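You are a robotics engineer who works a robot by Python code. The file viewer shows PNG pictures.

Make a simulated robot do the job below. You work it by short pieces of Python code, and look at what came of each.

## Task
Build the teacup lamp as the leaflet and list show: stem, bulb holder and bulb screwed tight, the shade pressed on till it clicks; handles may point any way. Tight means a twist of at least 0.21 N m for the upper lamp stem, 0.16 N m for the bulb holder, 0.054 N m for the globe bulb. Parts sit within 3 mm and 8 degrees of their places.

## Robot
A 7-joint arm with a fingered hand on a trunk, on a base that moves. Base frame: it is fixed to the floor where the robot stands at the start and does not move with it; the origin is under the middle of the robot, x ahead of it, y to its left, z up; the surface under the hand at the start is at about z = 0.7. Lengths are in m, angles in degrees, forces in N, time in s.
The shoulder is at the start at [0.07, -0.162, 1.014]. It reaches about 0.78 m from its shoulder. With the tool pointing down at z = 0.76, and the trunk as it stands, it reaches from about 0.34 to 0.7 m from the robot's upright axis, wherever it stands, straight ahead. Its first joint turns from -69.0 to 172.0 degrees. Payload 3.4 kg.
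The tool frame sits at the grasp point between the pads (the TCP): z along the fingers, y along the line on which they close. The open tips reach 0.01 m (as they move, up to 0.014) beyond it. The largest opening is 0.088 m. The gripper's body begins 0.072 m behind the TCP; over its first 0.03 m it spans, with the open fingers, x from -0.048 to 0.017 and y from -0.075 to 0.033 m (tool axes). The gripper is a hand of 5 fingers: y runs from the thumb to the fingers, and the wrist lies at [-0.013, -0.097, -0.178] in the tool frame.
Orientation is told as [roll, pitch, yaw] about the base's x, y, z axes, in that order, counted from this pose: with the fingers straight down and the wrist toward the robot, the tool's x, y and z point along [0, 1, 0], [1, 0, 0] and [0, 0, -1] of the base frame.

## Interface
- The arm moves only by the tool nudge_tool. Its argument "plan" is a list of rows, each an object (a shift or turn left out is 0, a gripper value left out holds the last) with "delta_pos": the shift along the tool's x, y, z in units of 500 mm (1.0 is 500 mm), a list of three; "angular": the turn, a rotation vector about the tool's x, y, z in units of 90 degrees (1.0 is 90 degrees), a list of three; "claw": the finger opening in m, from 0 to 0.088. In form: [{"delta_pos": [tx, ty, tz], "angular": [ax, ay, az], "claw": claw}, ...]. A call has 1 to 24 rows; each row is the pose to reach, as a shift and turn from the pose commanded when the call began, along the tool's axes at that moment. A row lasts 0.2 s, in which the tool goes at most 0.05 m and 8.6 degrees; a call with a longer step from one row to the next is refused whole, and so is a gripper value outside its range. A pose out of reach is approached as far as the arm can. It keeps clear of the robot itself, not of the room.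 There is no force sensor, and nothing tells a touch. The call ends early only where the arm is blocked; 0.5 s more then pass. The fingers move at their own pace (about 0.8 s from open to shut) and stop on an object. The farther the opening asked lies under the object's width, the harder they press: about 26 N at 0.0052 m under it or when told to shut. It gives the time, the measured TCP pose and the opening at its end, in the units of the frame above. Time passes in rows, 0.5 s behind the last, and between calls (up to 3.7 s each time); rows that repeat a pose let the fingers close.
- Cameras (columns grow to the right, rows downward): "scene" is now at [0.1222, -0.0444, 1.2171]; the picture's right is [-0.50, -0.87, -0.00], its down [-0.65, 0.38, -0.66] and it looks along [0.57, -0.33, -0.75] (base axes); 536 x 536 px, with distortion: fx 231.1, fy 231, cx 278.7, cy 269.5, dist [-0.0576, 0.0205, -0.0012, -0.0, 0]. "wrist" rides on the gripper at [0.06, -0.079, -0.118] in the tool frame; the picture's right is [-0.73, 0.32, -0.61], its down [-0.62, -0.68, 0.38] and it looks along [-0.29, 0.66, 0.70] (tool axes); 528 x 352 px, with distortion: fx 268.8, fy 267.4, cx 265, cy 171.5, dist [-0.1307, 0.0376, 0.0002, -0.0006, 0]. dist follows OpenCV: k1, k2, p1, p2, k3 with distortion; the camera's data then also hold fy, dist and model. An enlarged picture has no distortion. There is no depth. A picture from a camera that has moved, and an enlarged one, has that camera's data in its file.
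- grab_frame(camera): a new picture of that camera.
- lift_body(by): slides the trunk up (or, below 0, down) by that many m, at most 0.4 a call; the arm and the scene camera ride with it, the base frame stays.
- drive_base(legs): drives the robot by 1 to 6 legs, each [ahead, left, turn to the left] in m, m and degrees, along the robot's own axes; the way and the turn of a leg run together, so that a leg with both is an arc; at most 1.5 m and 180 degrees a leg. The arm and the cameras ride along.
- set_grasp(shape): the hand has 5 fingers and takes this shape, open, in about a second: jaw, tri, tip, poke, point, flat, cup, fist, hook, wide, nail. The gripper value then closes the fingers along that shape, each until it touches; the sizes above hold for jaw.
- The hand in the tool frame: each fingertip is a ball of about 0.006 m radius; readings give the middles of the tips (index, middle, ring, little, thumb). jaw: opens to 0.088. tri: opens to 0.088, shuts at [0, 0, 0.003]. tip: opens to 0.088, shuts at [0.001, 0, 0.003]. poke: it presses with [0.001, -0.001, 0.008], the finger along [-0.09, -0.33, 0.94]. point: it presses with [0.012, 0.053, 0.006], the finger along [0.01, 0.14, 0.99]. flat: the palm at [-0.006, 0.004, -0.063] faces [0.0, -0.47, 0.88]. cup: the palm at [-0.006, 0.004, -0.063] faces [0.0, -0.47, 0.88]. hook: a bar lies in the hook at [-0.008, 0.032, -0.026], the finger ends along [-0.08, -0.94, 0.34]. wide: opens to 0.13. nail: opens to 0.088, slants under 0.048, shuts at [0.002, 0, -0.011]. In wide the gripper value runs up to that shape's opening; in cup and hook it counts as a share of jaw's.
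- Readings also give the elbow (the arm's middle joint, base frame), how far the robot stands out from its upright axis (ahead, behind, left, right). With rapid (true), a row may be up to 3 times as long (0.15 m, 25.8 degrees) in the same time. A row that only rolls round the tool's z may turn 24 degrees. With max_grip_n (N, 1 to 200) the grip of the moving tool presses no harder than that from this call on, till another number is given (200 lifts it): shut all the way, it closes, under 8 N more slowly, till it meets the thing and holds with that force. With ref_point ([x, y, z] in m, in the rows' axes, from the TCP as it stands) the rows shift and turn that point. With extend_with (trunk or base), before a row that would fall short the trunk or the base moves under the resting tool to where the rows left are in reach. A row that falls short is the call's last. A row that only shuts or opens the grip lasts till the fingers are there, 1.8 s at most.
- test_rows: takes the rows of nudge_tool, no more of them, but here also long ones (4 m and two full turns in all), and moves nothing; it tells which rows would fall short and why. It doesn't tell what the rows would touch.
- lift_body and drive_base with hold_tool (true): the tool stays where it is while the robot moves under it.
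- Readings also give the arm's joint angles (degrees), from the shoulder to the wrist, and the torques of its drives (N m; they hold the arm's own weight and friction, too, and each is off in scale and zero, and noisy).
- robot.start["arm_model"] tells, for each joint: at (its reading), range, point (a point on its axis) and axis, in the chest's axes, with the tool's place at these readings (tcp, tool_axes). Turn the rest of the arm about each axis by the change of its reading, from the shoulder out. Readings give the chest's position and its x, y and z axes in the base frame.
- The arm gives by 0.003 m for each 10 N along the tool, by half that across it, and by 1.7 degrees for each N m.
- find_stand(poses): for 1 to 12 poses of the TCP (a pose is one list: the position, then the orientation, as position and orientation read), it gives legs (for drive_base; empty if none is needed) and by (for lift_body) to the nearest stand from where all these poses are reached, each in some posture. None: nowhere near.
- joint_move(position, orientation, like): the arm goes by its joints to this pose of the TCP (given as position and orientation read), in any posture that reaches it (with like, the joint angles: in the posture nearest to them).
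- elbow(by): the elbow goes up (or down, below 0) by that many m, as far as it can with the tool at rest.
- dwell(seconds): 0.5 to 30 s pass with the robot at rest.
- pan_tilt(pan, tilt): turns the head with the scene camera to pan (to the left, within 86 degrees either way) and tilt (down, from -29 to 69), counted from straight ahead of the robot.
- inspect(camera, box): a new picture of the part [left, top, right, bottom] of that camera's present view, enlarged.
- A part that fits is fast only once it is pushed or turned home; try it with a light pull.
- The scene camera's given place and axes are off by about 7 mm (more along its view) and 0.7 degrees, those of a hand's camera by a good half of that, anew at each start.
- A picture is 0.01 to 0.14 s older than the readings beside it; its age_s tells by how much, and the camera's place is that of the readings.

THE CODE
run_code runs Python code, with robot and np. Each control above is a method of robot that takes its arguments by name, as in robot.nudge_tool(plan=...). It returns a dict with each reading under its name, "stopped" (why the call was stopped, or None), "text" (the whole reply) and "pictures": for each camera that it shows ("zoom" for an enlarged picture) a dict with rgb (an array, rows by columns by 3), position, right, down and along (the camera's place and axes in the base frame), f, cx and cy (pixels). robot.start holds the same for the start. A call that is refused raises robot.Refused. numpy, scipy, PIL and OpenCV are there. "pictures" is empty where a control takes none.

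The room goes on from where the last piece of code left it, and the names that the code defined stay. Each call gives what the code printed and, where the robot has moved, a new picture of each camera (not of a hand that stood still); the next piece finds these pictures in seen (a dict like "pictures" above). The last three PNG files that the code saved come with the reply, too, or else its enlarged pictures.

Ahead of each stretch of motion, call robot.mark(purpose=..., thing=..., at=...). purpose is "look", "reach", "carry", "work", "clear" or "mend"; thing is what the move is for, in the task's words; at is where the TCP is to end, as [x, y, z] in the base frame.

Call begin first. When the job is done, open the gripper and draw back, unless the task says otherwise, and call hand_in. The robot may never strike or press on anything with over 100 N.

Request:
begin()

```text
The code runs in /workdir/runs/start0.
time: 0.0
position: [0.4099, -0.3648, 0.9716]
orientation: [0.0, 0.0, 0.1]
grip_width: 0.0875
shape: jaw
fingertips: [[0.005, 0.0484, 0.0024], [-0.0095, 0.0494, 0.0032], [-0.0228, 0.0498, 0.0003], [-0.0366, 0.0472, -0.0163], [-0.0001, -0.0494, 0.0004]]
joint angles: [18.2, 112.1, -6.2, 116.7, 98.9, -57.8, 26.6]
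joint torques: [3.77, 10.37, 4.45, -1.78, -0.13, 0.44, -0.04]
elbow: [0.0614, -0.4497, 1.1298]
trunk travel left (down, up): [-0.5, 0.44]
robot x, y, heading: [-0.0014, -0.0004, -0.0]
stands out: [0.473, 0.261, 0.261, 0.524]
chest position: [0.0003, -0.0027, 1.0136]
chest axes: [[1.0, 0.0, 0.0001], [0.0, 1.0, 0.0024], [-0.0001, -0.0024, 1.0]]
head pan, tilt: [-29.9, 48.9]
at 0 s; pictures: scene, wrist
```

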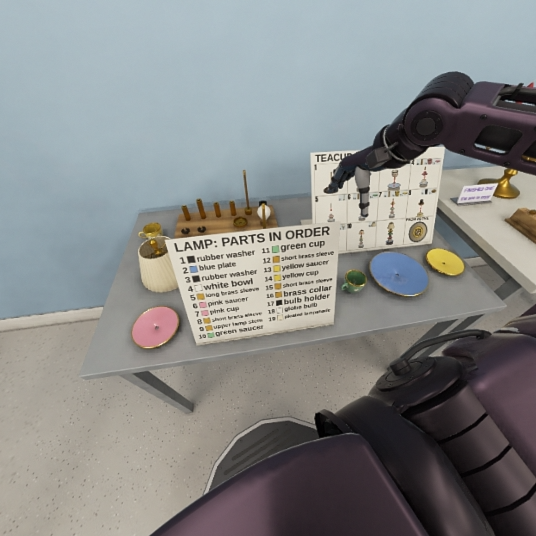

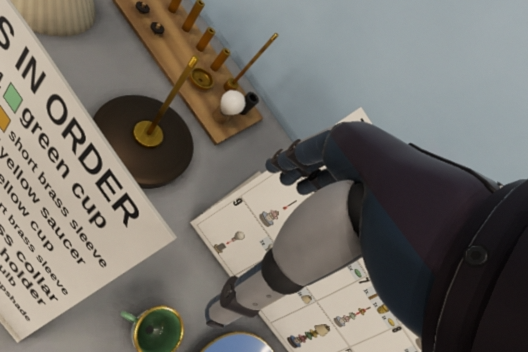

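```python
from PIL import Image
import cv2, json
print({k:(v if k!='pictures' else None) for k,v in robot.start.items()})
def save(p,name):
    Image.fromarray(p['rgb']).save(name)
def insp(cam,box,name):
    r=robot.inspect(camera=cam,box=box)
    p=r['pictures']['zoom']
    save(p,name)
    return p
p=insp('scene',[160,215,345,355],'list.png')
print({k:v for k,v in p.items() if k!='rgb'},p['rgb'].shape)
p=insp('scene',[300,135,455,265],'leaf.png')
p=insp('scene',[125,160,300,300],'rack.png')
```

```text
{'stopped': None, 'text': 'time: 0.0\nposition: [0.4099, -0.3648, 0.9716]\norientation: [0.0, 0.0, 0.1]\ngrip_width: 0.0875\nshape: jaw\nfingertips: [[0.005, 0.0484, 0.0024], [-0.0095, 0.0494, 0.0032], [-0.0228, 0.0498, 0.0003], [-0.0366, 0.0472, -0.0163], [-0.0001, -0.0494, 0.0004]]\njoint angles: [18.2, 112.1, -6.2, 116.7, 98.9, -57.8, 26.6]\njoint torques: [3.77, 10.37, 4.45, -1.78, -0.13, 0.44, -0.04]\nelbow: [0.0614, -0.4497, 1.1298]\ntrunk travel left (down, up): [-0.5, 0.44]\nrobot x, y, heading: [-0.0014, -0.0004, -0.0]\nstands out: [0.473, 0.261, 0.261, 0.524]\nchest position: [0.0003, -0.0027, 1.0136]\nchest axes: [[1.0, 0.0, 0.0001], [0.0, 1.0, 0.0024], [-0.0001, -0.0024, 1.0]]\nhead pan, tilt: [-29.9, 48.9]', 'time': 0.0, 'position': [0.4099, -0.3648, 0.9716], 'orientation': [0.0, 0.0, 0.1], 'grip_width': 0.0875, 'shape': 'jaw', 'fingertips': [[0.005, 0.0484, 0.0024], [-0.0095, 0.0494, 0.0032], [-0.0228, 0.0498, 0.0003], [-0.0366, 0.0472, -0.0163], [-0.0001, -0.0494, 0.0004]], 'joint angles': [18.2, 112.1, -6.2, 116.7, 98.9, -57.8, 26.6], 'joint torques': [3.77, 10.37, 4.45, -1.78, -0.13, 0.44, -0.04], 'elbow': [0.0614, -0.4497, 1.1298], 'trunk travel left (down, up)': [-0.5, 0.44], 'robot x, y, heading': [-0.0014, -0.0004, -0.0], 'stands out': [0.473, 0.261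, 0.261, 0.524], 'chest position': [0.0003, -0.0027, 1.0136], 'chest axes': [[1.0, 0.0, 0.0001], [0.0, 1.0, 0.0024], [-0.0001, -0.0024, 1.0]], 'head pan, tilt': [-29.9, 48.9], 'pictures': None, 'arm_model': {'at': [18.15, 112.13, -6.24, 116.68, 98.86, -57.84, 26.56], 'range': [[-66.0, 170.0], [-23.0, 147.0], [-147.0, 147.0], [2.0, 144.0], [-164.0, 164.0], [-81.0, 81.0], [-172.0, 172.0]], 'point': [[0.0701, -0.0927, 0.0002], [0.0701, -0.1593, 0.0004], [0.0592, -0.245, 0.0338], [0.0616, -0.4463, 0.1178], [0.1484, -0.4387, 0.1321], [0.3126, -0.3714, 0.1374], [0.3457, -0.3716, 0.0935]], 'axis': [[0.0, -1.0, 0.0024], [-0.9503, -0.0007, -0.3115], [-0.1174, -0.9255, 0.3602], [-0.1835, 0.3767, 0.908], [0.9248, 0.3794, 0.0295], [0.3577, -0.893, 0.2732], [0.6023, -0.003, -0.7983]], 'slides': [False, False, False, False, False, False, False], 'tcp': [0.4095, -0.3595, -0.0404], 'tool_axes': [[-0.0008, 1.0, -0.0043], [1.0, 0.0008, 0.0006], [0.0006, -0.0043, -1.0]]}}
{'position': array([ 0.1222, -0.0444,  1.2171]), 'right': array([-0.4986, -0.8668, -0.0021]), 'down': array([-0.6532,  0.3773, -0.6565]), 'along': array([ 0.5698, -0.326 , -0.7543]), 'f': 657.2, 'cx': 344.9, 'cy': 222.0, 'age_s': 0.03} (536, 536, 3)
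at 0 s; pictures: list.png, leaf.png, rack.png
```

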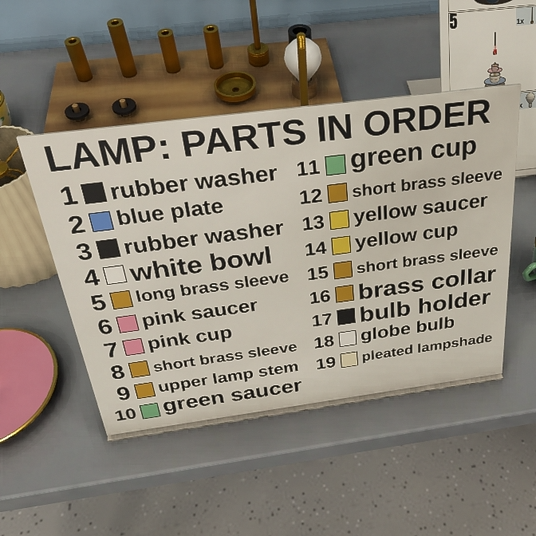

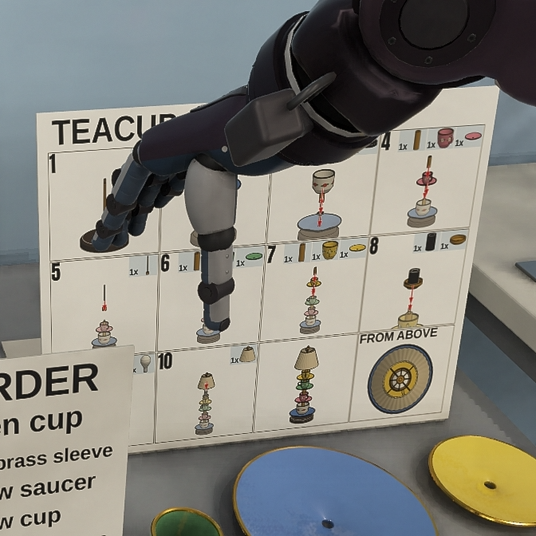

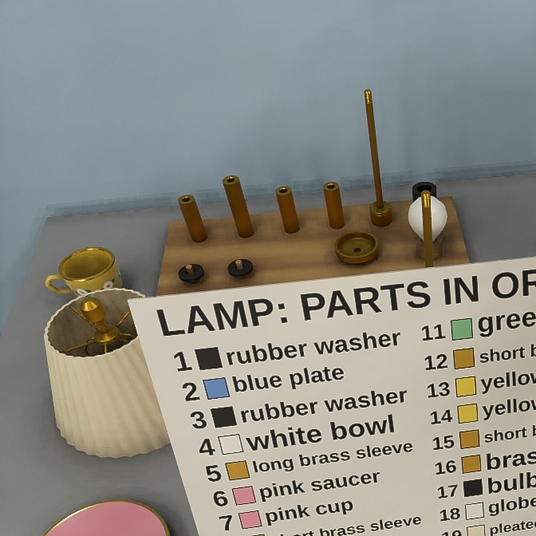

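```python
p=insp('scene',[355,145,445,235],'a.png')
p=insp('scene',[330,230,480,310],'b.png')
p=insp('wrist',[80,0,300,200],'c.png')
print({k:v for k,v in p.items() if k!='rgb'},p['rgb'].shape)
print({k:v for k,v in robot.start['pictures']['wrist'].items() if k!='rgb'})
print({k:v for k,v in robot.start['pictures']['scene'].items() if k!='rgb'})
```

```text
{'position': array([ 0.3307, -0.306 ,  1.0892]), 'right': array([ 0.3233, -0.7257,  0.6074]), 'down': array([-0.681 , -0.624 , -0.3831]), 'along': array([ 0.657 , -0.2898, -0.6959]), 'f': 430.0, 'cx': 398.0, 'cy': 305.4, 'age_s': 0.044} (354, 528, 3)
{'position': array([ 0.3307, -0.306 ,  1.0892]), 'right': array([ 0.3233, -0.7257,  0.6074]), 'down': array([-0.681 , -0.624 , -0.3831]), 'along': array([ 0.657 , -0.2898, -0.6959]), 'f': 268.8, 'cx': 265.0, 'cy': 171.5, 'fy': 267.4, 'dist': array([-0.1307,  0.0376,  0.0002, -0.0006,  0.    ]), 'model': 'radial', 'age_s': 0.044}
{'position': array([ 0.1222, -0.0444,  1.2171]), 'right': array([-0.4986, -0.8668, -0.0021]), 'down': array([-0.6532,  0.3773, -0.6565]), 'along': array([ 0.5698, -0.326 , -0.7543]), 'f': 231.1, 'cx': 278.7, 'cy': 269.5, 'fy': 231.0, 'dist': array([-0.0576,  0.0205, -0.0012, -0.    ,  0.    ]), 'model': 'radial', 'age_s': 0.03}
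at 0 s; pictures: a.png, b.png, c.png
```

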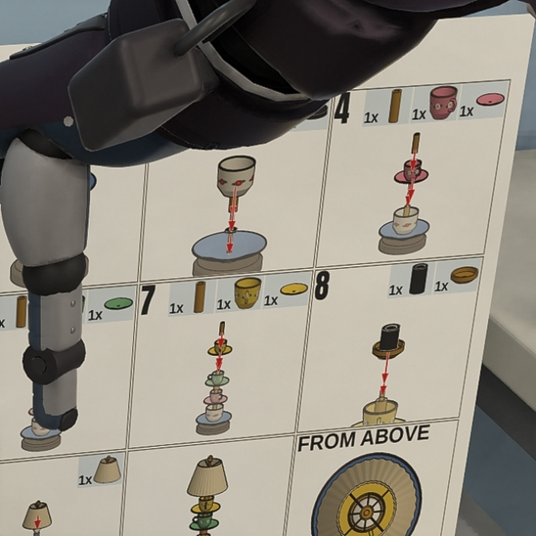

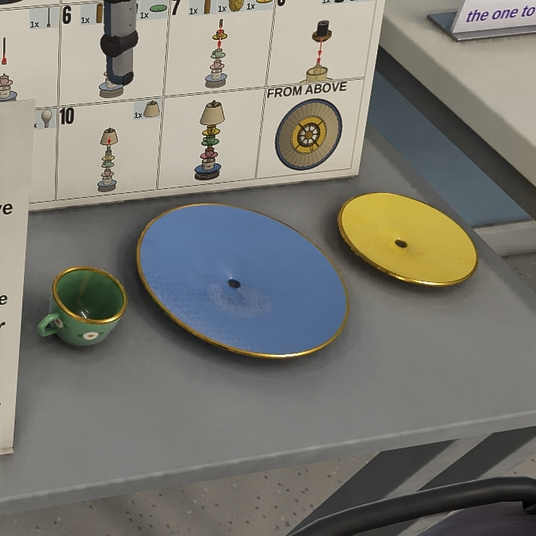

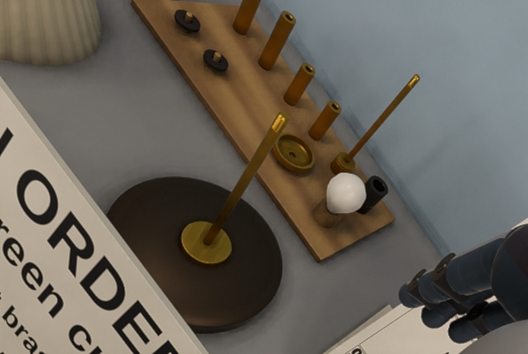

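```python
from scipy.spatial.transform import Rotation as Rot
def ray(p,u,v):
    fx=p['f'];fy=p.get('fy',fx)
    if 'dist' in p:
        K=np.array([[fx,0,p['cx']],[0,fy,p['cy']],[0,0,1.]])
        x,y=cv2.undistortPointsIter(np.array([[[u,v]]],float),K,np.array(p['dist']),None,None,(3,100,1e-10))[0,0]
    else:
        x=(u-p['cx'])/fx;y=(v-p['cy'])/fy
    d=x*np.array(p['right'])+y*np.array(p['down'])+np.array(p['along'])
    return np.array(p['position']),d/np.linalg.norm(d)
def onz(p,u,v,z):
    o,d=ray(p,u,v);return o+d*(z-o[2])/d[2]
def proj(p,X):
    X=np.atleast_2d(X)-p['position']
    z=X@p['along'];x=X@p['right']/z;y=X@p['down']/z
    if 'dist' in p:
        k1,k2,p1,p2,k3=p['dist'];r2=x*x+y*y;s=1+k1*r2+k2*r2*r2+k3*r2**3
        x,y=x*s+2*p1*x*y+p2*(r2+2*x*x),y*s+p1*(r2+2*y*y)+2*p2*x*y
    return np.stack([x*p['f']+p['cx'],y*p.get('fy',p['f'])+p['cy']],-1).squeeze()
def tri(*obs):
    A=np.zeros((3,3));b=np.zeros(3);rs=[]
    for p,u,v in obs:
        o,d=ray(p,u,v);M=np.eye(3)-np.outer(d,d);A+=M;b+=M@o;rs.append((o,M))
    X=np.linalg.solve(A,b)
    return X,[round(float(np.linalg.norm(M@(X-o))),4) for o,M in rs]
np.set_printoptions(precision=4,suppress=True)
pz=insp('scene',[430,120,536,260],'a.png')
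S0=robot.start['pictures']['scene'];W0=robot.start['pictures']['wrist']
for n,(u,v) in dict(tabFL=(81,377),tabBL=(138,212),tabFR=(507,310),listBL=(196,345),listBR=(333,325),leafBR=(432,243),pinks=(156,327),blue=(398,273),yellows=(445,262),gcup=(354,287),shade=(160,285)).items():
    print(n,onz(S0,u,v,0.7))
print(tri((S0,264,210),(W0,232,102)))
print(tri((S0,245,171),(W0,275,35)))
print(tri((S0,264,203),(W0,194,58)))
print(tri((S0,331,224),(W0,175,238)))
print(tri((S0,354,277),(W0,158,329)))
```

```text
tabFL [0.4584 0.259  0.7   ]
tabBL [1.0443 0.0591 0.7   ]
tabFR [ 0.0852 -0.721   0.7   ]
listBL [0.4065 0.0161 0.7   ]
listBR [ 0.2884 -0.2933  0.7   ]
leafBR [ 0.3565 -0.7741  0.7   ]
pinks [0.5008 0.0898 0.7   ]
blue [ 0.3237 -0.5671  0.7   ]
yellows [ 0.2792 -0.7332  0.7   ]
gcup [ 0.3511 -0.4178  0.7   ]
shade [0.6308 0.0538 0.7   ]
(array([ 0.7043, -0.3227,  0.7749]), [0.0004, 0.0004])
(array([ 0.7791, -0.3007,  0.8833]), [0.0011, 0.0011])
(array([ 0.5649, -0.2569,  0.9014]), [0.0004, 0.0004])
(array([ 0.4016, -0.3379,  0.9128]), [0.006, 0.006])
(array([ 0.3591, -0.4151,  0.7371]), [0.0016, 0.0016])
at 0 s; pictures: a.png
```

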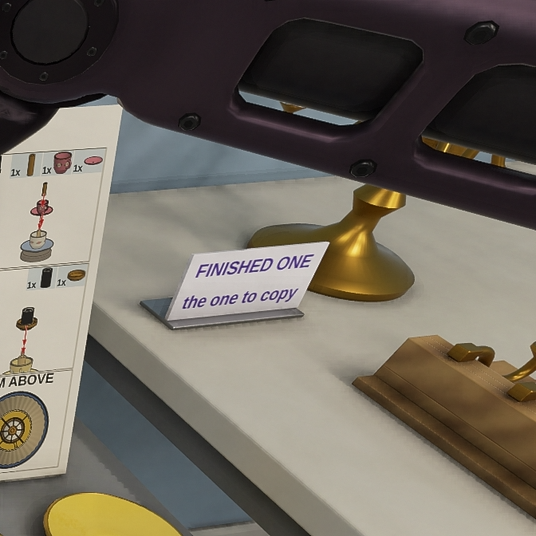

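```python
robot.mark(purpose="look",thing="lamp parts behind the list and leaflet",at=[0.41,-0.365,1.27])
r=robot.lift_body(by=0.30)
print(r['text'])
```

```text
time: 4.3
position: [0.4088, -0.365, 1.2711]
orientation: [0.1, -0.1, 0.2]
grip_width: 0.0875
shape: jaw
fingertips: [[0.005, 0.0484, 0.0024], [-0.0095, 0.0494, 0.0032], [-0.0228, 0.0498, 0.0003], [-0.0366, 0.0472, -0.0163], [-0.0001, -0.0494, 0.0004]]
joint angles: [18.1, 112.1, -6.0, 116.6, 99.0, -57.9, 26.5]
joint torques: [3.33, 10.67, 4.37, -1.9, -0.04, 0.42, -0.01]
elbow: [0.0625, -0.4513, 1.4312]
trunk travel left (down, up): [-0.8, 0.14]
robot x, y, heading: [-0.0014, -0.0004, -0.0]
stands out: [0.473, 0.261, 0.261, 0.524]
chest position: [0.0008, -0.0035, 1.313]
chest axes: [[1.0, 0.0, 0.0001], [0.0, 1.0, 0.0025], [-0.0001, -0.0025, 1.0]]
head pan, tilt: [-29.9, 48.9]
at 4 s; pictures: scene, wrist
```

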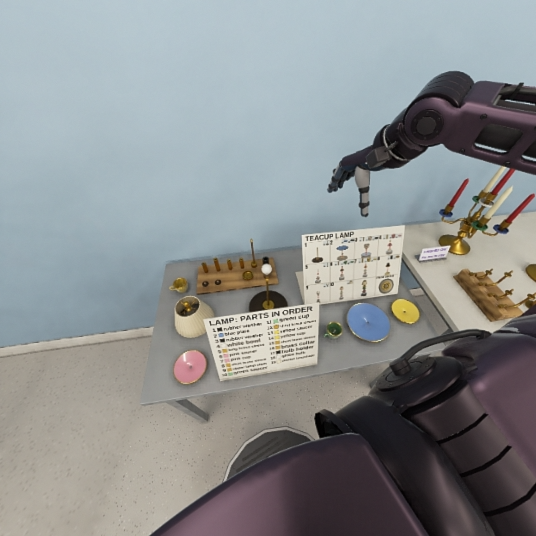

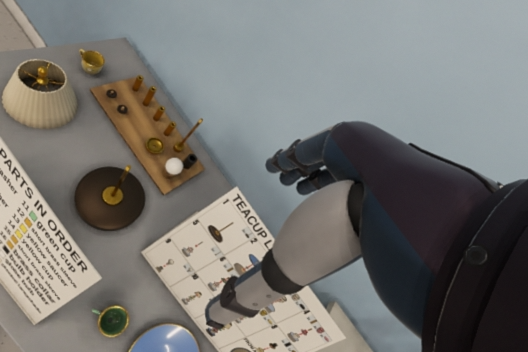

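```python
S1=seen['scene'];W1=seen['wrist']
p=insp('scene',[296,215,410,315],'a.png')
p=insp('scene',[160,230,300,330],'b.png')
p=insp('wrist',[0,30,220,240],'c.png')
```

```text
at 4 s; pictures: a.png, b.png, c.png
```

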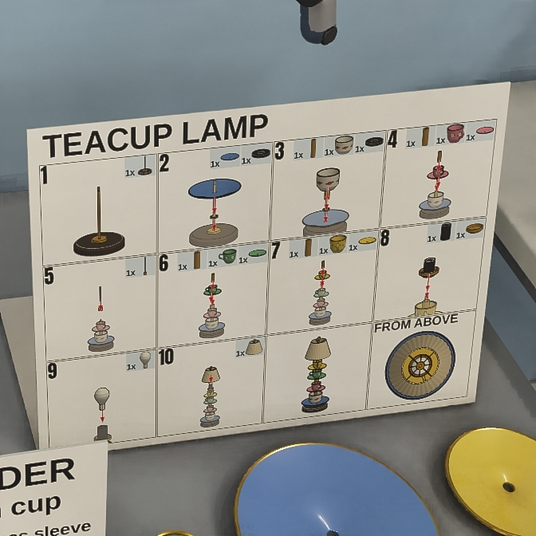

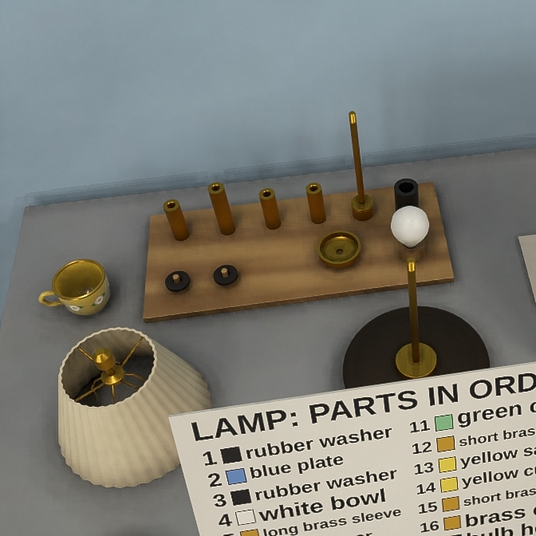

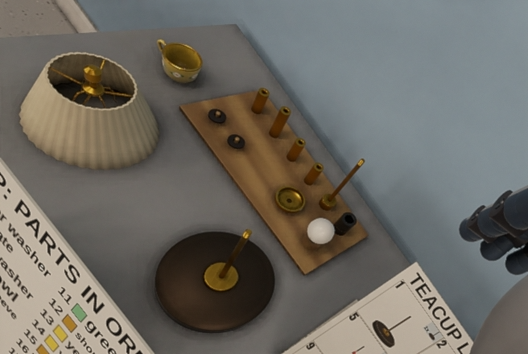

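```python
def big(p,box,s,name,grid=10):
    l,t,r_,b=box
    im=cv2.resize(p['rgb'][t:b,l:r_],None,fx=s,fy=s,interpolation=cv2.INTER_CUBIC).copy()
    for x in range((l+grid-1)//grid*grid,r_,grid):
        X=int((x-l+.5)*s);cv2.line(im,(X,0),(X,6),(255,0,0),1)
        if x%(2*grid)==0: cv2.putText(im,str(x),(X-10,18),0,0.35,(255,0,0),1)
    for y in range((t+grid-1)//grid*grid,b,grid):
        Y=int((y-t+.5)*s);cv2.line(im,(0,Y),(6,Y),(255,0,0),1)
        if y%(2*grid)==0: cv2.putText(im,str(y),(8,Y+4),0,0.35,(255,0,0),1)
    Image.fromarray(im).save(name)
big(S1,(130,210,470,450),3,'a.png')
big(S0,(70,130,520,500),2,'b.png')
big(W1,(0,0,400,352),2.5,'c.png')
```

```text
at 4 s; pictures: a.png, b.png, c.png
```

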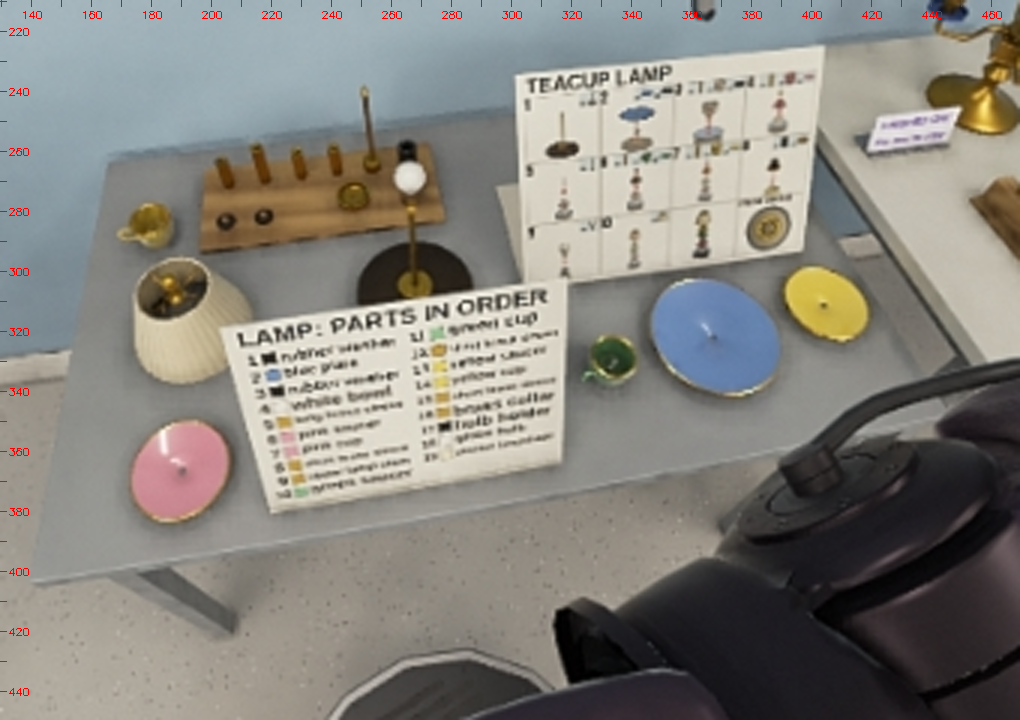

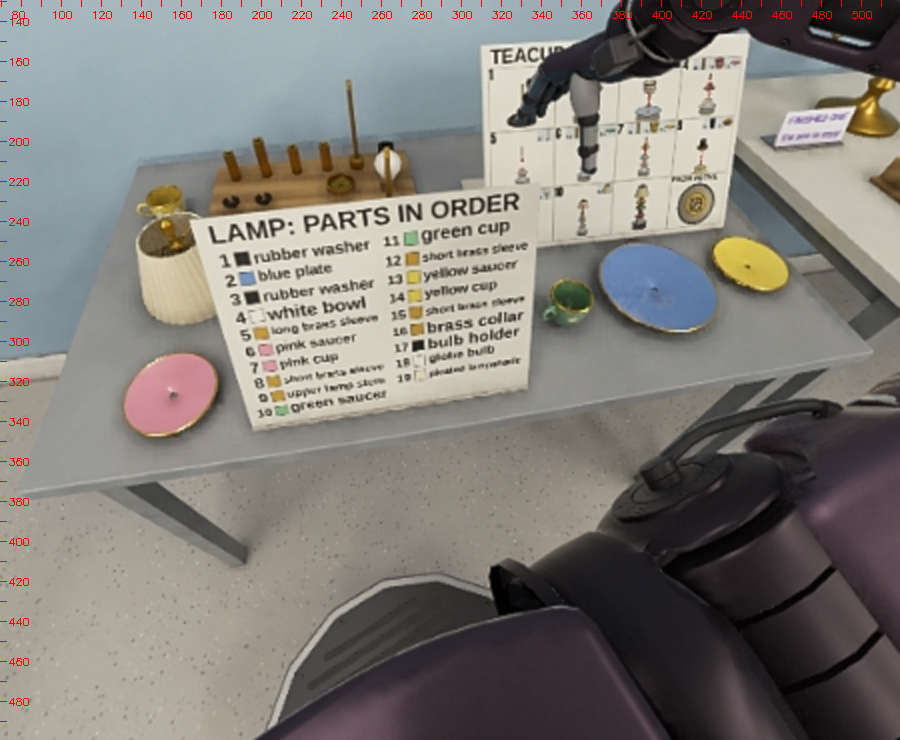

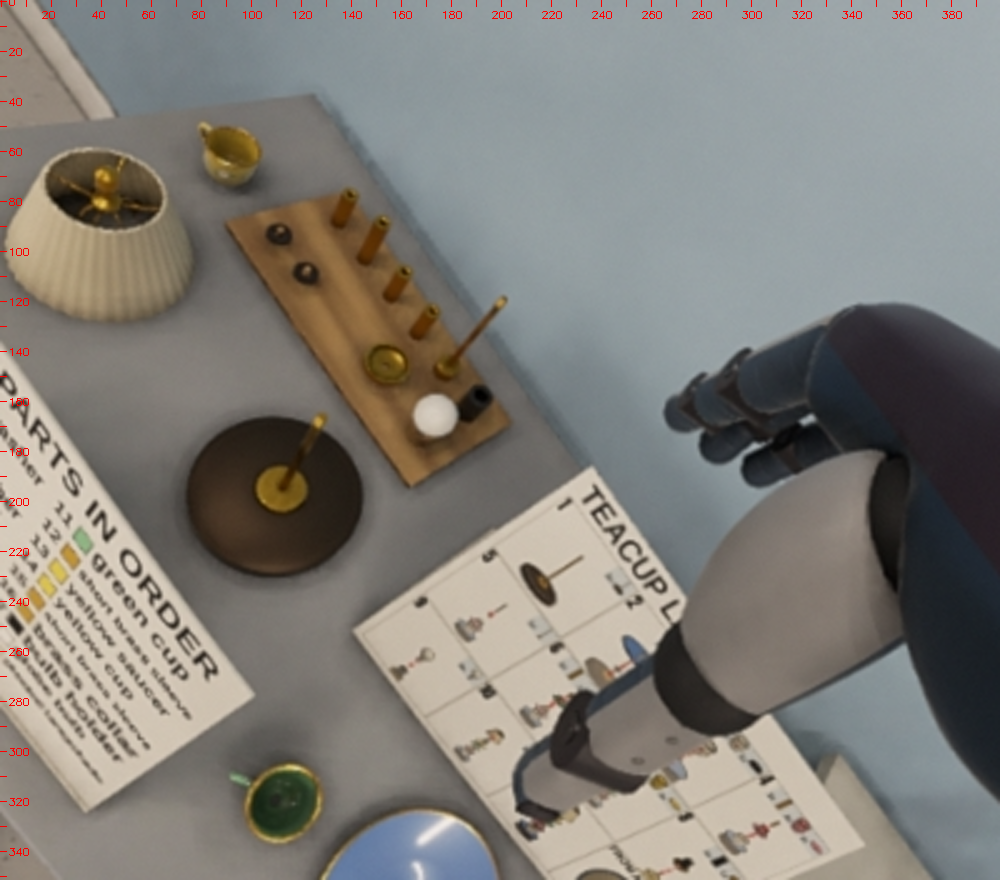

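```python
def a1(x,y): return (S1,130+x/3-.5,210+y/3-.5)
def b0(x,y): return (S0,70+x/2-.5,130+y/2-.5)
def c1(x,y): return (W1,x/2.5-.5,y/2.5-.5)
pts=dict(
leafTL=tri(a1(515,75),b0(481,46),c1(592,465)),
leafTR=tri(a1(825,45),b0(750,35),c1(864,846)),
leafBL=tri(a1(527,286),c1(353,630)),
leafBR=tri(a1(803,250),b0(724,226)),
listTL=tri(a1(221,326),b0(192,219)),
listTR=tri(a1(567,279),b0(540,184),c1(255,694),(W0,176,238)),
listBL=tri(a1(271,513),b0(253,431)),
listBR=tri(a1(563,462),b0(528,390),c1(88,812),(W0,18,343)),
tabFL=tri(a1(31,585),b0(21,496)),
tabBL=tri(a1(108,163),b0(138,167),c1(316,95)),
rod=tri(a1(411,207),b0(388,148),c1(322,415),(W0,194,57)),
rodb=tri(a1(415,286),c1(282,487),(W0,149,133)),
stemtop=tri(a1(364,88),b0(349,81),c1(503,298),(W0,275,35)),
bulb=tri(a1(409,179),b0(388,163),c1(436,415),(W0,232,102)),
wash1=tri(a1(226,220),b0(232,202),c1(279,233),(W0,143,9)),
pinkS=tri(a1(181,470),b0(173,394)),
blue=tri(a1(712,337),b0(654,290)),
yelS=tri(a1(823,305),b0(747,266)),
gcup=tri(a1(613,358),b0(572,293),c1(283,802),(W0,158,329)),
ycup=tri(a1(150,217),b0(164,196),c1(233,146)),
shade=tri(a1(166,282),b0(170,222),c1(106,175)),
)
th=np.radians(-20.8);TU=np.array([np.cos(th),np.sin(th),0]);TV=np.array([-np.sin(th),np.cos(th),0])
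def uv(X): return np.array([X@TU,X@TV,X[2]])
for k,(X,e) in pts.items(): print(k,X,uv(X),e)
for z in (0.2,0.3,0.4): print(onz(S0,275,418,z),onz(S1,283,426,z))
```

```text
leafTL [ 0.6544 -0.4448  0.9549] [ 0.7697 -0.1834  0.9549] [0.0012, 0.0051, 0.0061]
leafTR [ 0.5131 -0.8599  0.9399] [ 0.785  -0.6216  0.9399] [0.0021, 0.0041, 0.0036]
leafBL [ 0.5072 -0.3869  0.7199] [ 0.6115 -0.1815  0.7199] [0.0012, 0.0012]
leafBR [ 0.3637 -0.7837  0.6933] [ 0.6184 -0.6035  0.6933] [0.0017, 0.0017]
listTL [ 0.5134 -0.0199  0.9292] [0.487  0.1637 0.9292] [0.0011, 0.0011]
listTR [ 0.3899 -0.3366  0.9314] [ 0.484  -0.1762  0.9314] [0.0014, 0.0023, 0.002, 0.0014]
listBL [0.4178 0.019  0.6793] [0.3838 0.1661 0.6793] [0.0005, 0.0005]
listBR [ 0.2925 -0.3013  0.691 ] [ 0.3804 -0.1778  0.691 ] [0.0044, 0.0016, 0.0006, 0.0043]
tabFL [0.4796 0.2803 0.6673] [0.3488 0.4323 0.6673] [0.0, 0.0]
tabBL [1.0259 0.0592 0.7113] [0.938  0.4197 0.7113] [0.0043, 0.0053, 0.0038]
rod [ 0.5748 -0.2555  0.8966] [ 0.6281 -0.0347  0.8966] [0.0009, 0.0048, 0.0048, 0.0016]
rodb [ 0.579  -0.2548  0.7242] [ 0.6318 -0.0325  0.7242] [0.001, 0.0025, 0.0017]
stemtop [ 0.8066 -0.3024  0.876 ] [0.8614 0.0038 0.876 ] [0.0037, 0.0062, 0.0071, 0.0041]
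bulb [ 0.7229 -0.3246  0.7605] [ 0.7911 -0.0468  0.7605] [0.0003, 0.0044, 0.0045, 0.0017]
wash1 [ 0.8074 -0.0689  0.7227] [0.7792 0.2223 0.7227] [0.0065, 0.0049, 0.0071, 0.0062]
pinkS [0.5149 0.0948 0.6825] [0.4477 0.2714 0.6825] [0.0007, 0.0007]
blue [ 0.329  -0.5714  0.6865] [ 0.5105 -0.4174  0.6865] [0.0019, 0.0019]
yelS [ 0.2853 -0.7365  0.6915] [ 0.5282 -0.5872  0.6915] [0.0015, 0.0015]
gcup [ 0.3575 -0.4139  0.7424] [ 0.4812 -0.2599  0.7424] [0.0031, 0.0014, 0.001, 0.0007]
ycup [0.8309 0.0234 0.7627] [0.7684 0.3169 0.7627] [0.0062, 0.0068, 0.0046]
shade [0.6651 0.0203 0.829 ] [0.6146 0.2552 0.829 ] [0.0048, 0.0077, 0.0032]
[ 0.249  -0.0988  0.2   ] [ 0.2377 -0.1323  0.2   ]
[ 0.2366 -0.0934  0.3   ] [ 0.2289 -0.1257  0.3   ]
[ 0.2241 -0.0881  0.4   ] [ 0.2201 -0.1191  0.4   ]
at 4 s; pictures: none, as the robot has not moved
```

```python
robot.mark(purpose="look",thing="white bowl, pink cup and green saucer",at=[0.409,-0.365,1.271])
r=robot.pan_tilt(pan=65,tilt=35)
print(r['text'][-60:],r['pictures'].keys())
```

```text
0023], [-0.0001, -0.0023, 1.0]]
head pan, tilt: [65.0, 35.0] dict_keys([])
at 6 s; pictures: scene, wrist
```

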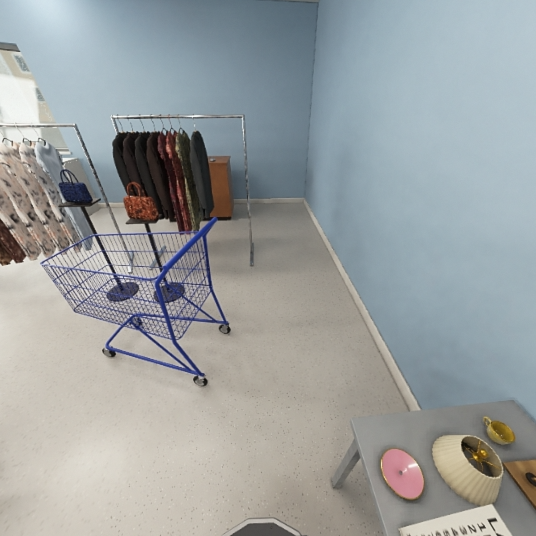

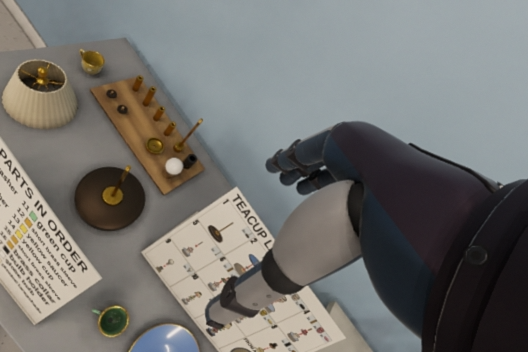

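```python
S2=seen['scene']
r=robot.pan_tilt(pan=-75,tilt=40)
```

```text
at 9 s; pictures: scene, wrist
```

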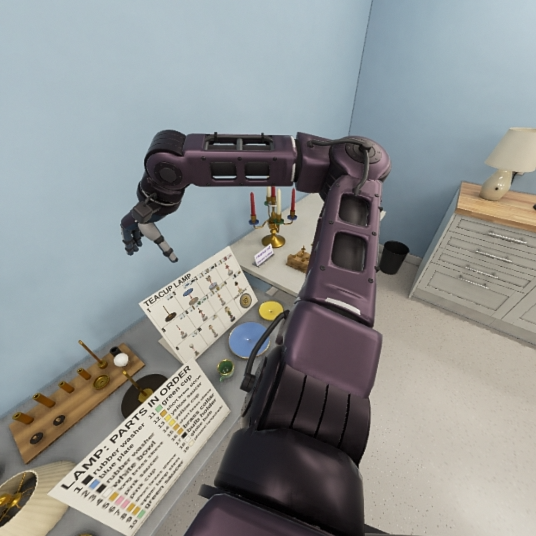

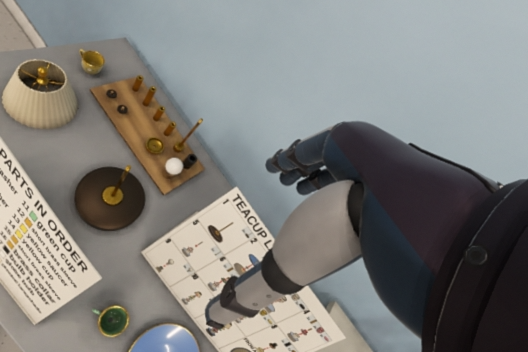

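```python
S3=seen['scene']
DB={}
def reading():
    return None
def zoomat(cam,X,size=None,name=None,key=None,base=None):
    """enlarged picture centred on a 3D point"""
    p=base if base is not None else robot.grab_frame(camera=cam)['pictures'][cam]
    H,Wd=p['rgb'].shape[:2]
    u,v=proj(p,np.array(X,float))
    w=size or (90 if cam=='scene' else 88); h=w*H/Wd
    l=min(max(u-w/2,0),Wd-w);t=min(max(v-h/2,0),H-h)
    z=robot.inspect(camera=cam,box=[int(l),int(t),int(l+w),int(t+h)])['pictures']['zoom']
    z['cam']=cam
    if name: save(z,name)
    if key: DB[key]=z
    return z
def XY(u,v,z): return u*TU+v*TV+np.array([0,0,z])
g=robot.grab_frame(camera='scene'); print(g.keys())
zoomat('scene',pts['blue'][0],name='a.png',key='s3_blue')
zoomat('scene',pts['rod'][0]-[0,0,0.08],name='b.png',key='s3_rod')
zoomat('scene',XY(0.83,0.17,0.74),name='c.png',key='s3_rackL')
zoomat('scene',XY(0.83,0.0,0.78),key='s3_rackR');
```

```text
dict_keys(['stopped', 'text', 'taken', 'pictures'])
at 9 s; pictures: a.png, b.png, c.png
```

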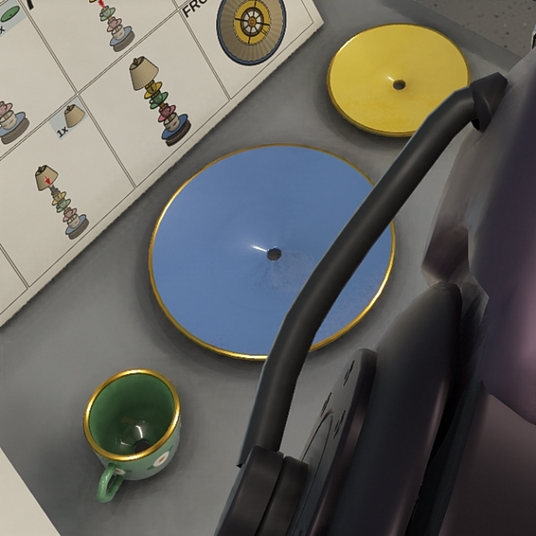

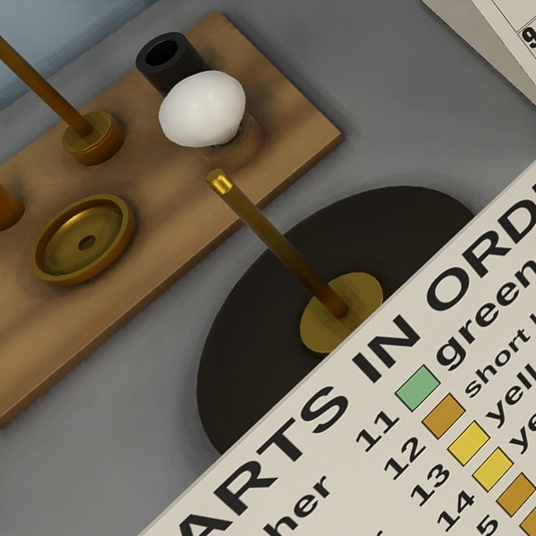

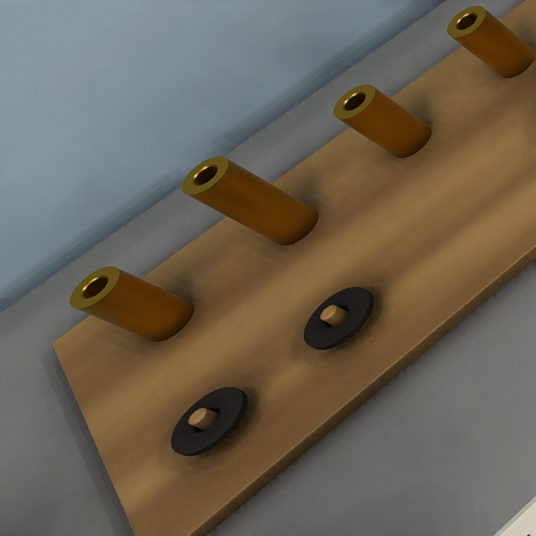

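```python
robot.mark(purpose="look",thing="lamp base and parts rack",at=[0.409,-0.365,1.271])
r=robot.pan_tilt(pan=-15,tilt=55)
R4=r
S4=robot.grab_frame(camera='scene')['pictures']['scene'];W4=robot.grab_frame(camera='wrist')['pictures']['wrist']
zoomat('scene',pts['blue'][0],key='s4_blue',base=S4)
zoomat('scene',pts['rod'][0]-[0,0,0.08],key='s4_rod',base=S4,name='a.png')
zoomat('scene',XY(0.83,0.17,0.74),key='s4_rackL',base=S4,name='b.png')
zoomat('scene',XY(0.55,0.27,0.74),key='s4_shade',base=S4,name='c.png')
zoomat('wrist',pts['rod'][0]-[0,0,0.08],key='w4_rod',base=W4)
zoomat('wrist',XY(0.83,0.17,0.74),key='w4_rackL',base=W4)
zoomat('wrist',XY(0.83,0.0,0.78),key='w4_rackR',base=W4)
zoomat('wrist',pts['gcup'][0],key='w4_gcup',base=W4);
```

```text
at 11 s; pictures: scene, wrist, a.png, b.png, c.png
```

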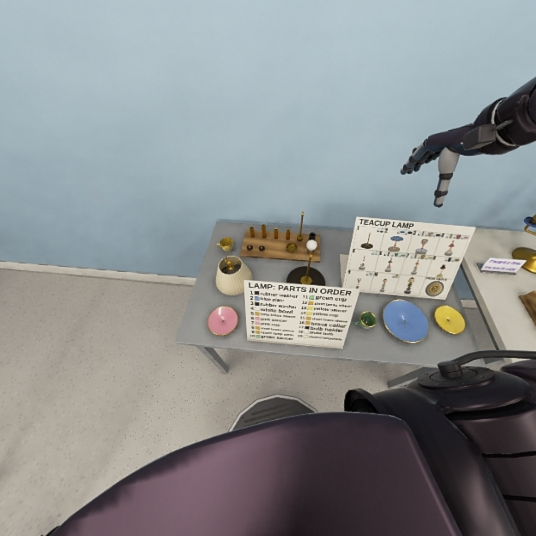

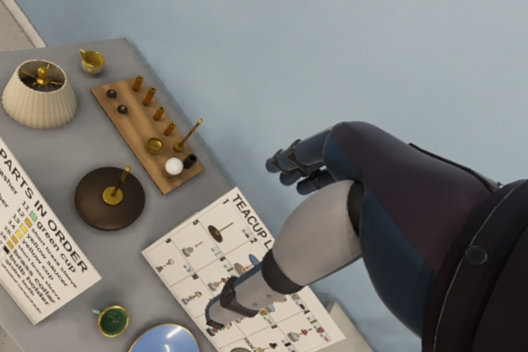

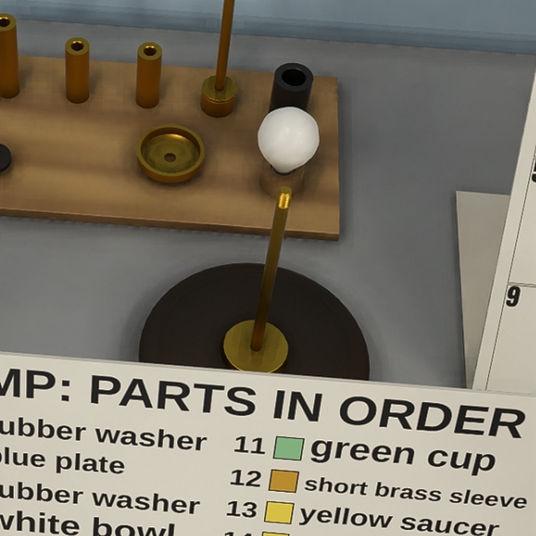

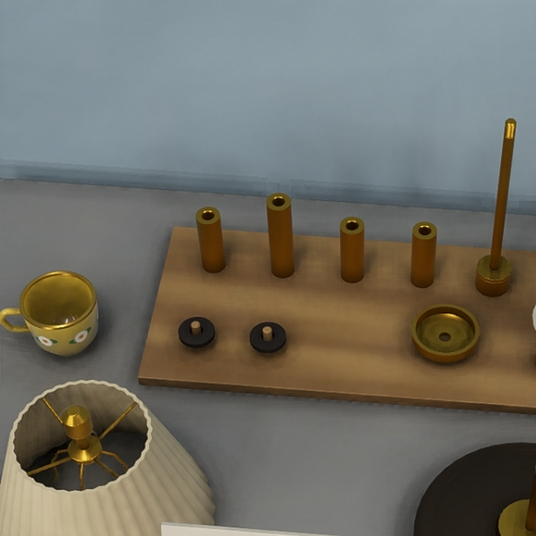

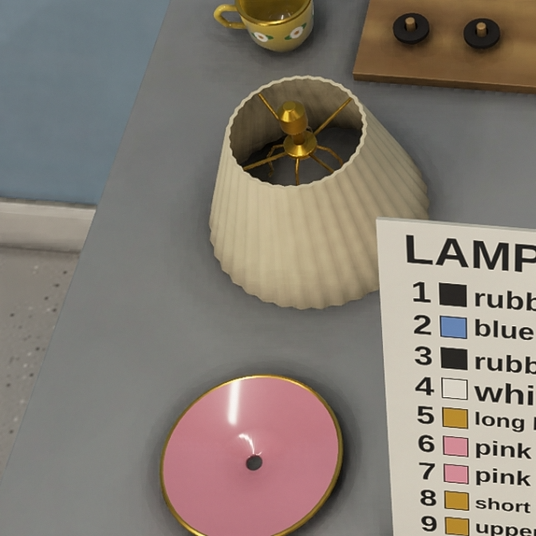

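```python
def show(key,name,s=1.0,marks=None,box=None):
    p=DB[key] if isinstance(key,str) else key
    im=p['rgb'].copy()
    l,t=0,0
    if box: l,t,r_,b=box; im=im[t:b,l:r_]
    if s!=1: im=cv2.resize(im,None,fx=s,fy=s,interpolation=cv2.INTER_CUBIC)
    im=np.ascontiguousarray(im)
    if marks is not None:
        for m in np.atleast_2d(marks):
            cv2.circle(im,(int(round(((m[0]-l+.5)*s-.5)*16)),int(round(((m[1]-t+.5)*s-.5)*16))),16,(255,0,0),-1,cv2.LINE_AA,4)
    Image.fromarray(im).save(name)
show('w4_rod','a.png');show('w4_rackL','b.png');show('w4_rackR','c.png')
```

```text
at 11 s; pictures: a.png, b.png, c.png
```

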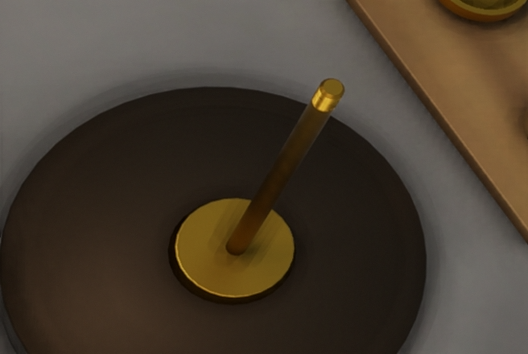

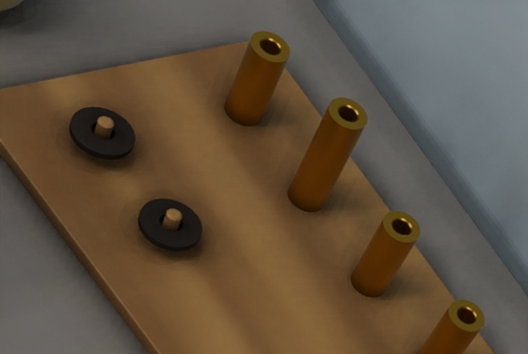

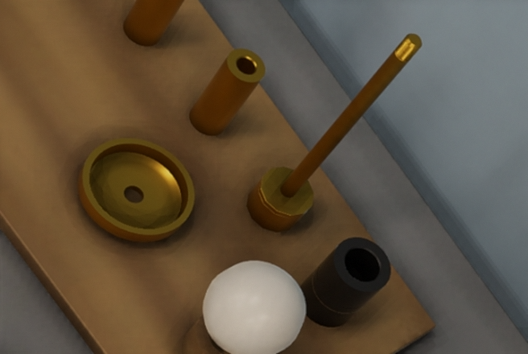

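```python
R0=np.array([[0,1,0],[1,0,0],[0,0,-1.]]).T
def Rof(o): return Rot.from_euler('xyz',o,degrees=True).as_matrix()@R0
def oof(R): return Rot.from_matrix(R@R0.T).as_euler('xyz',degrees=True)
def tips(r): return np.array(r['position'])+np.array(r['fingertips'])@Rof(r['orientation']).T
print(tips(R4))
z=zoomat('scene',np.array(R4['position'])+[0,0,0.02],key='s4_hand',base=S4)
show('s4_hand','a.png',marks=proj(z,tips(R4)))
show(W4,'b.png',s=2,marks=proj(W4,tips(R4)))
show('s4_blue','c.png')
```

```text
[[ 0.4572 -0.3598  1.2693]
 [ 0.4582 -0.3743  1.2685]
 [ 0.4586 -0.3876  1.2713]
 [ 0.456  -0.4014  1.2879]
 [ 0.3594 -0.3651  1.2711]]
at 11 s; pictures: a.png, b.png, c.png
```

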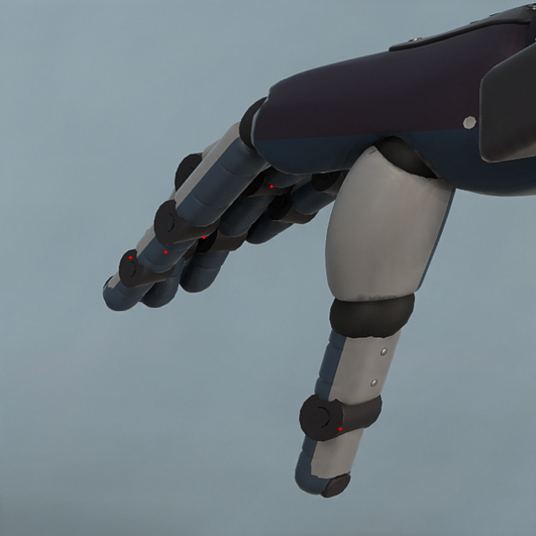

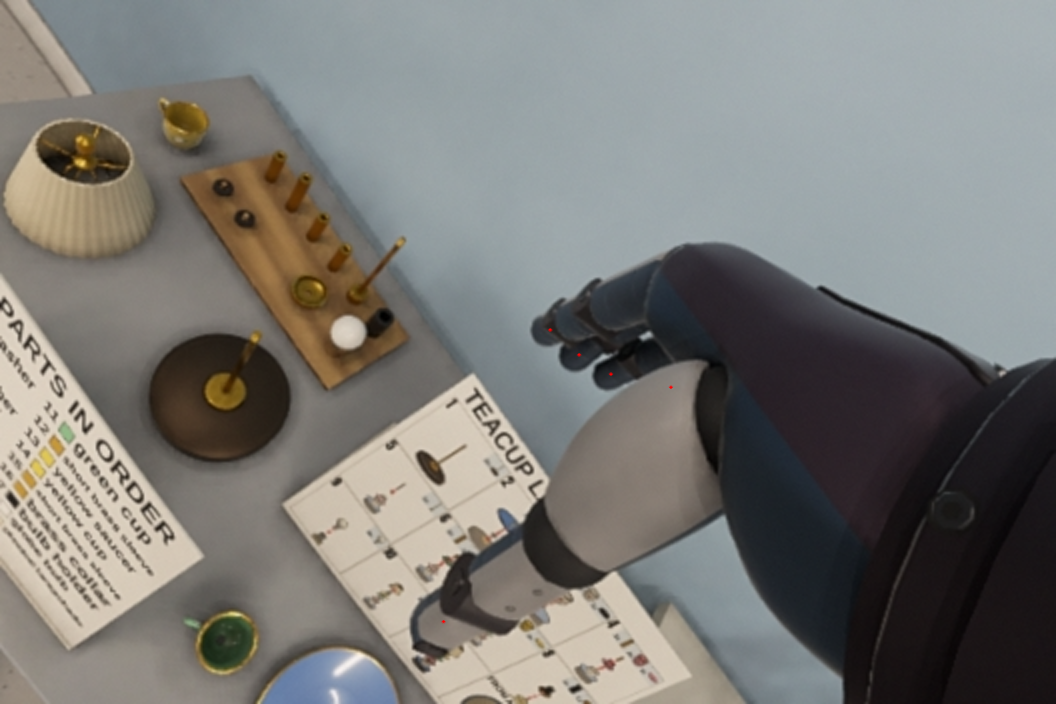

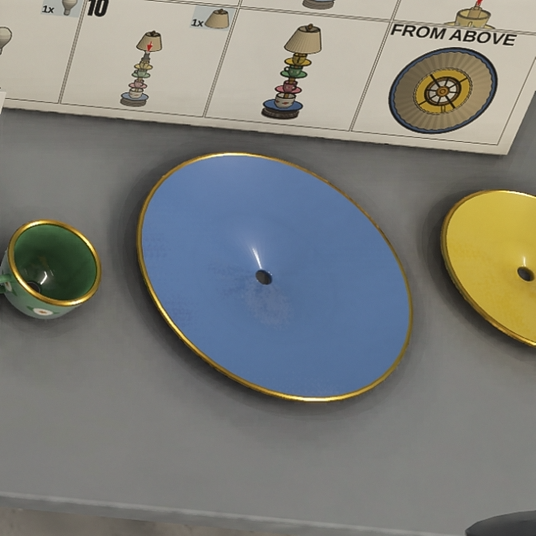

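```python
T=tips(R4)
z=zoomat('wrist',T[1],key='w4_f',base=W4);show(z,'a.png',marks=proj(z,T[:3]));print(z['f'],proj(z,T[:3]))
z=zoomat('wrist',T[4],key='w4_t',base=W4);show(z,'b.png',marks=proj(z,T[4]));print(z['f'],proj(z,T[4]))
print(DB['s4_hand']['f'])
```

```text
1586.7 [[176.937  105.1375]
 [262.4131 179.2879]
 [356.8436 236.4615]]
1401.0 [271.2862 175.0257]
1287.4
at 11 s; pictures: a.png, b.png
```

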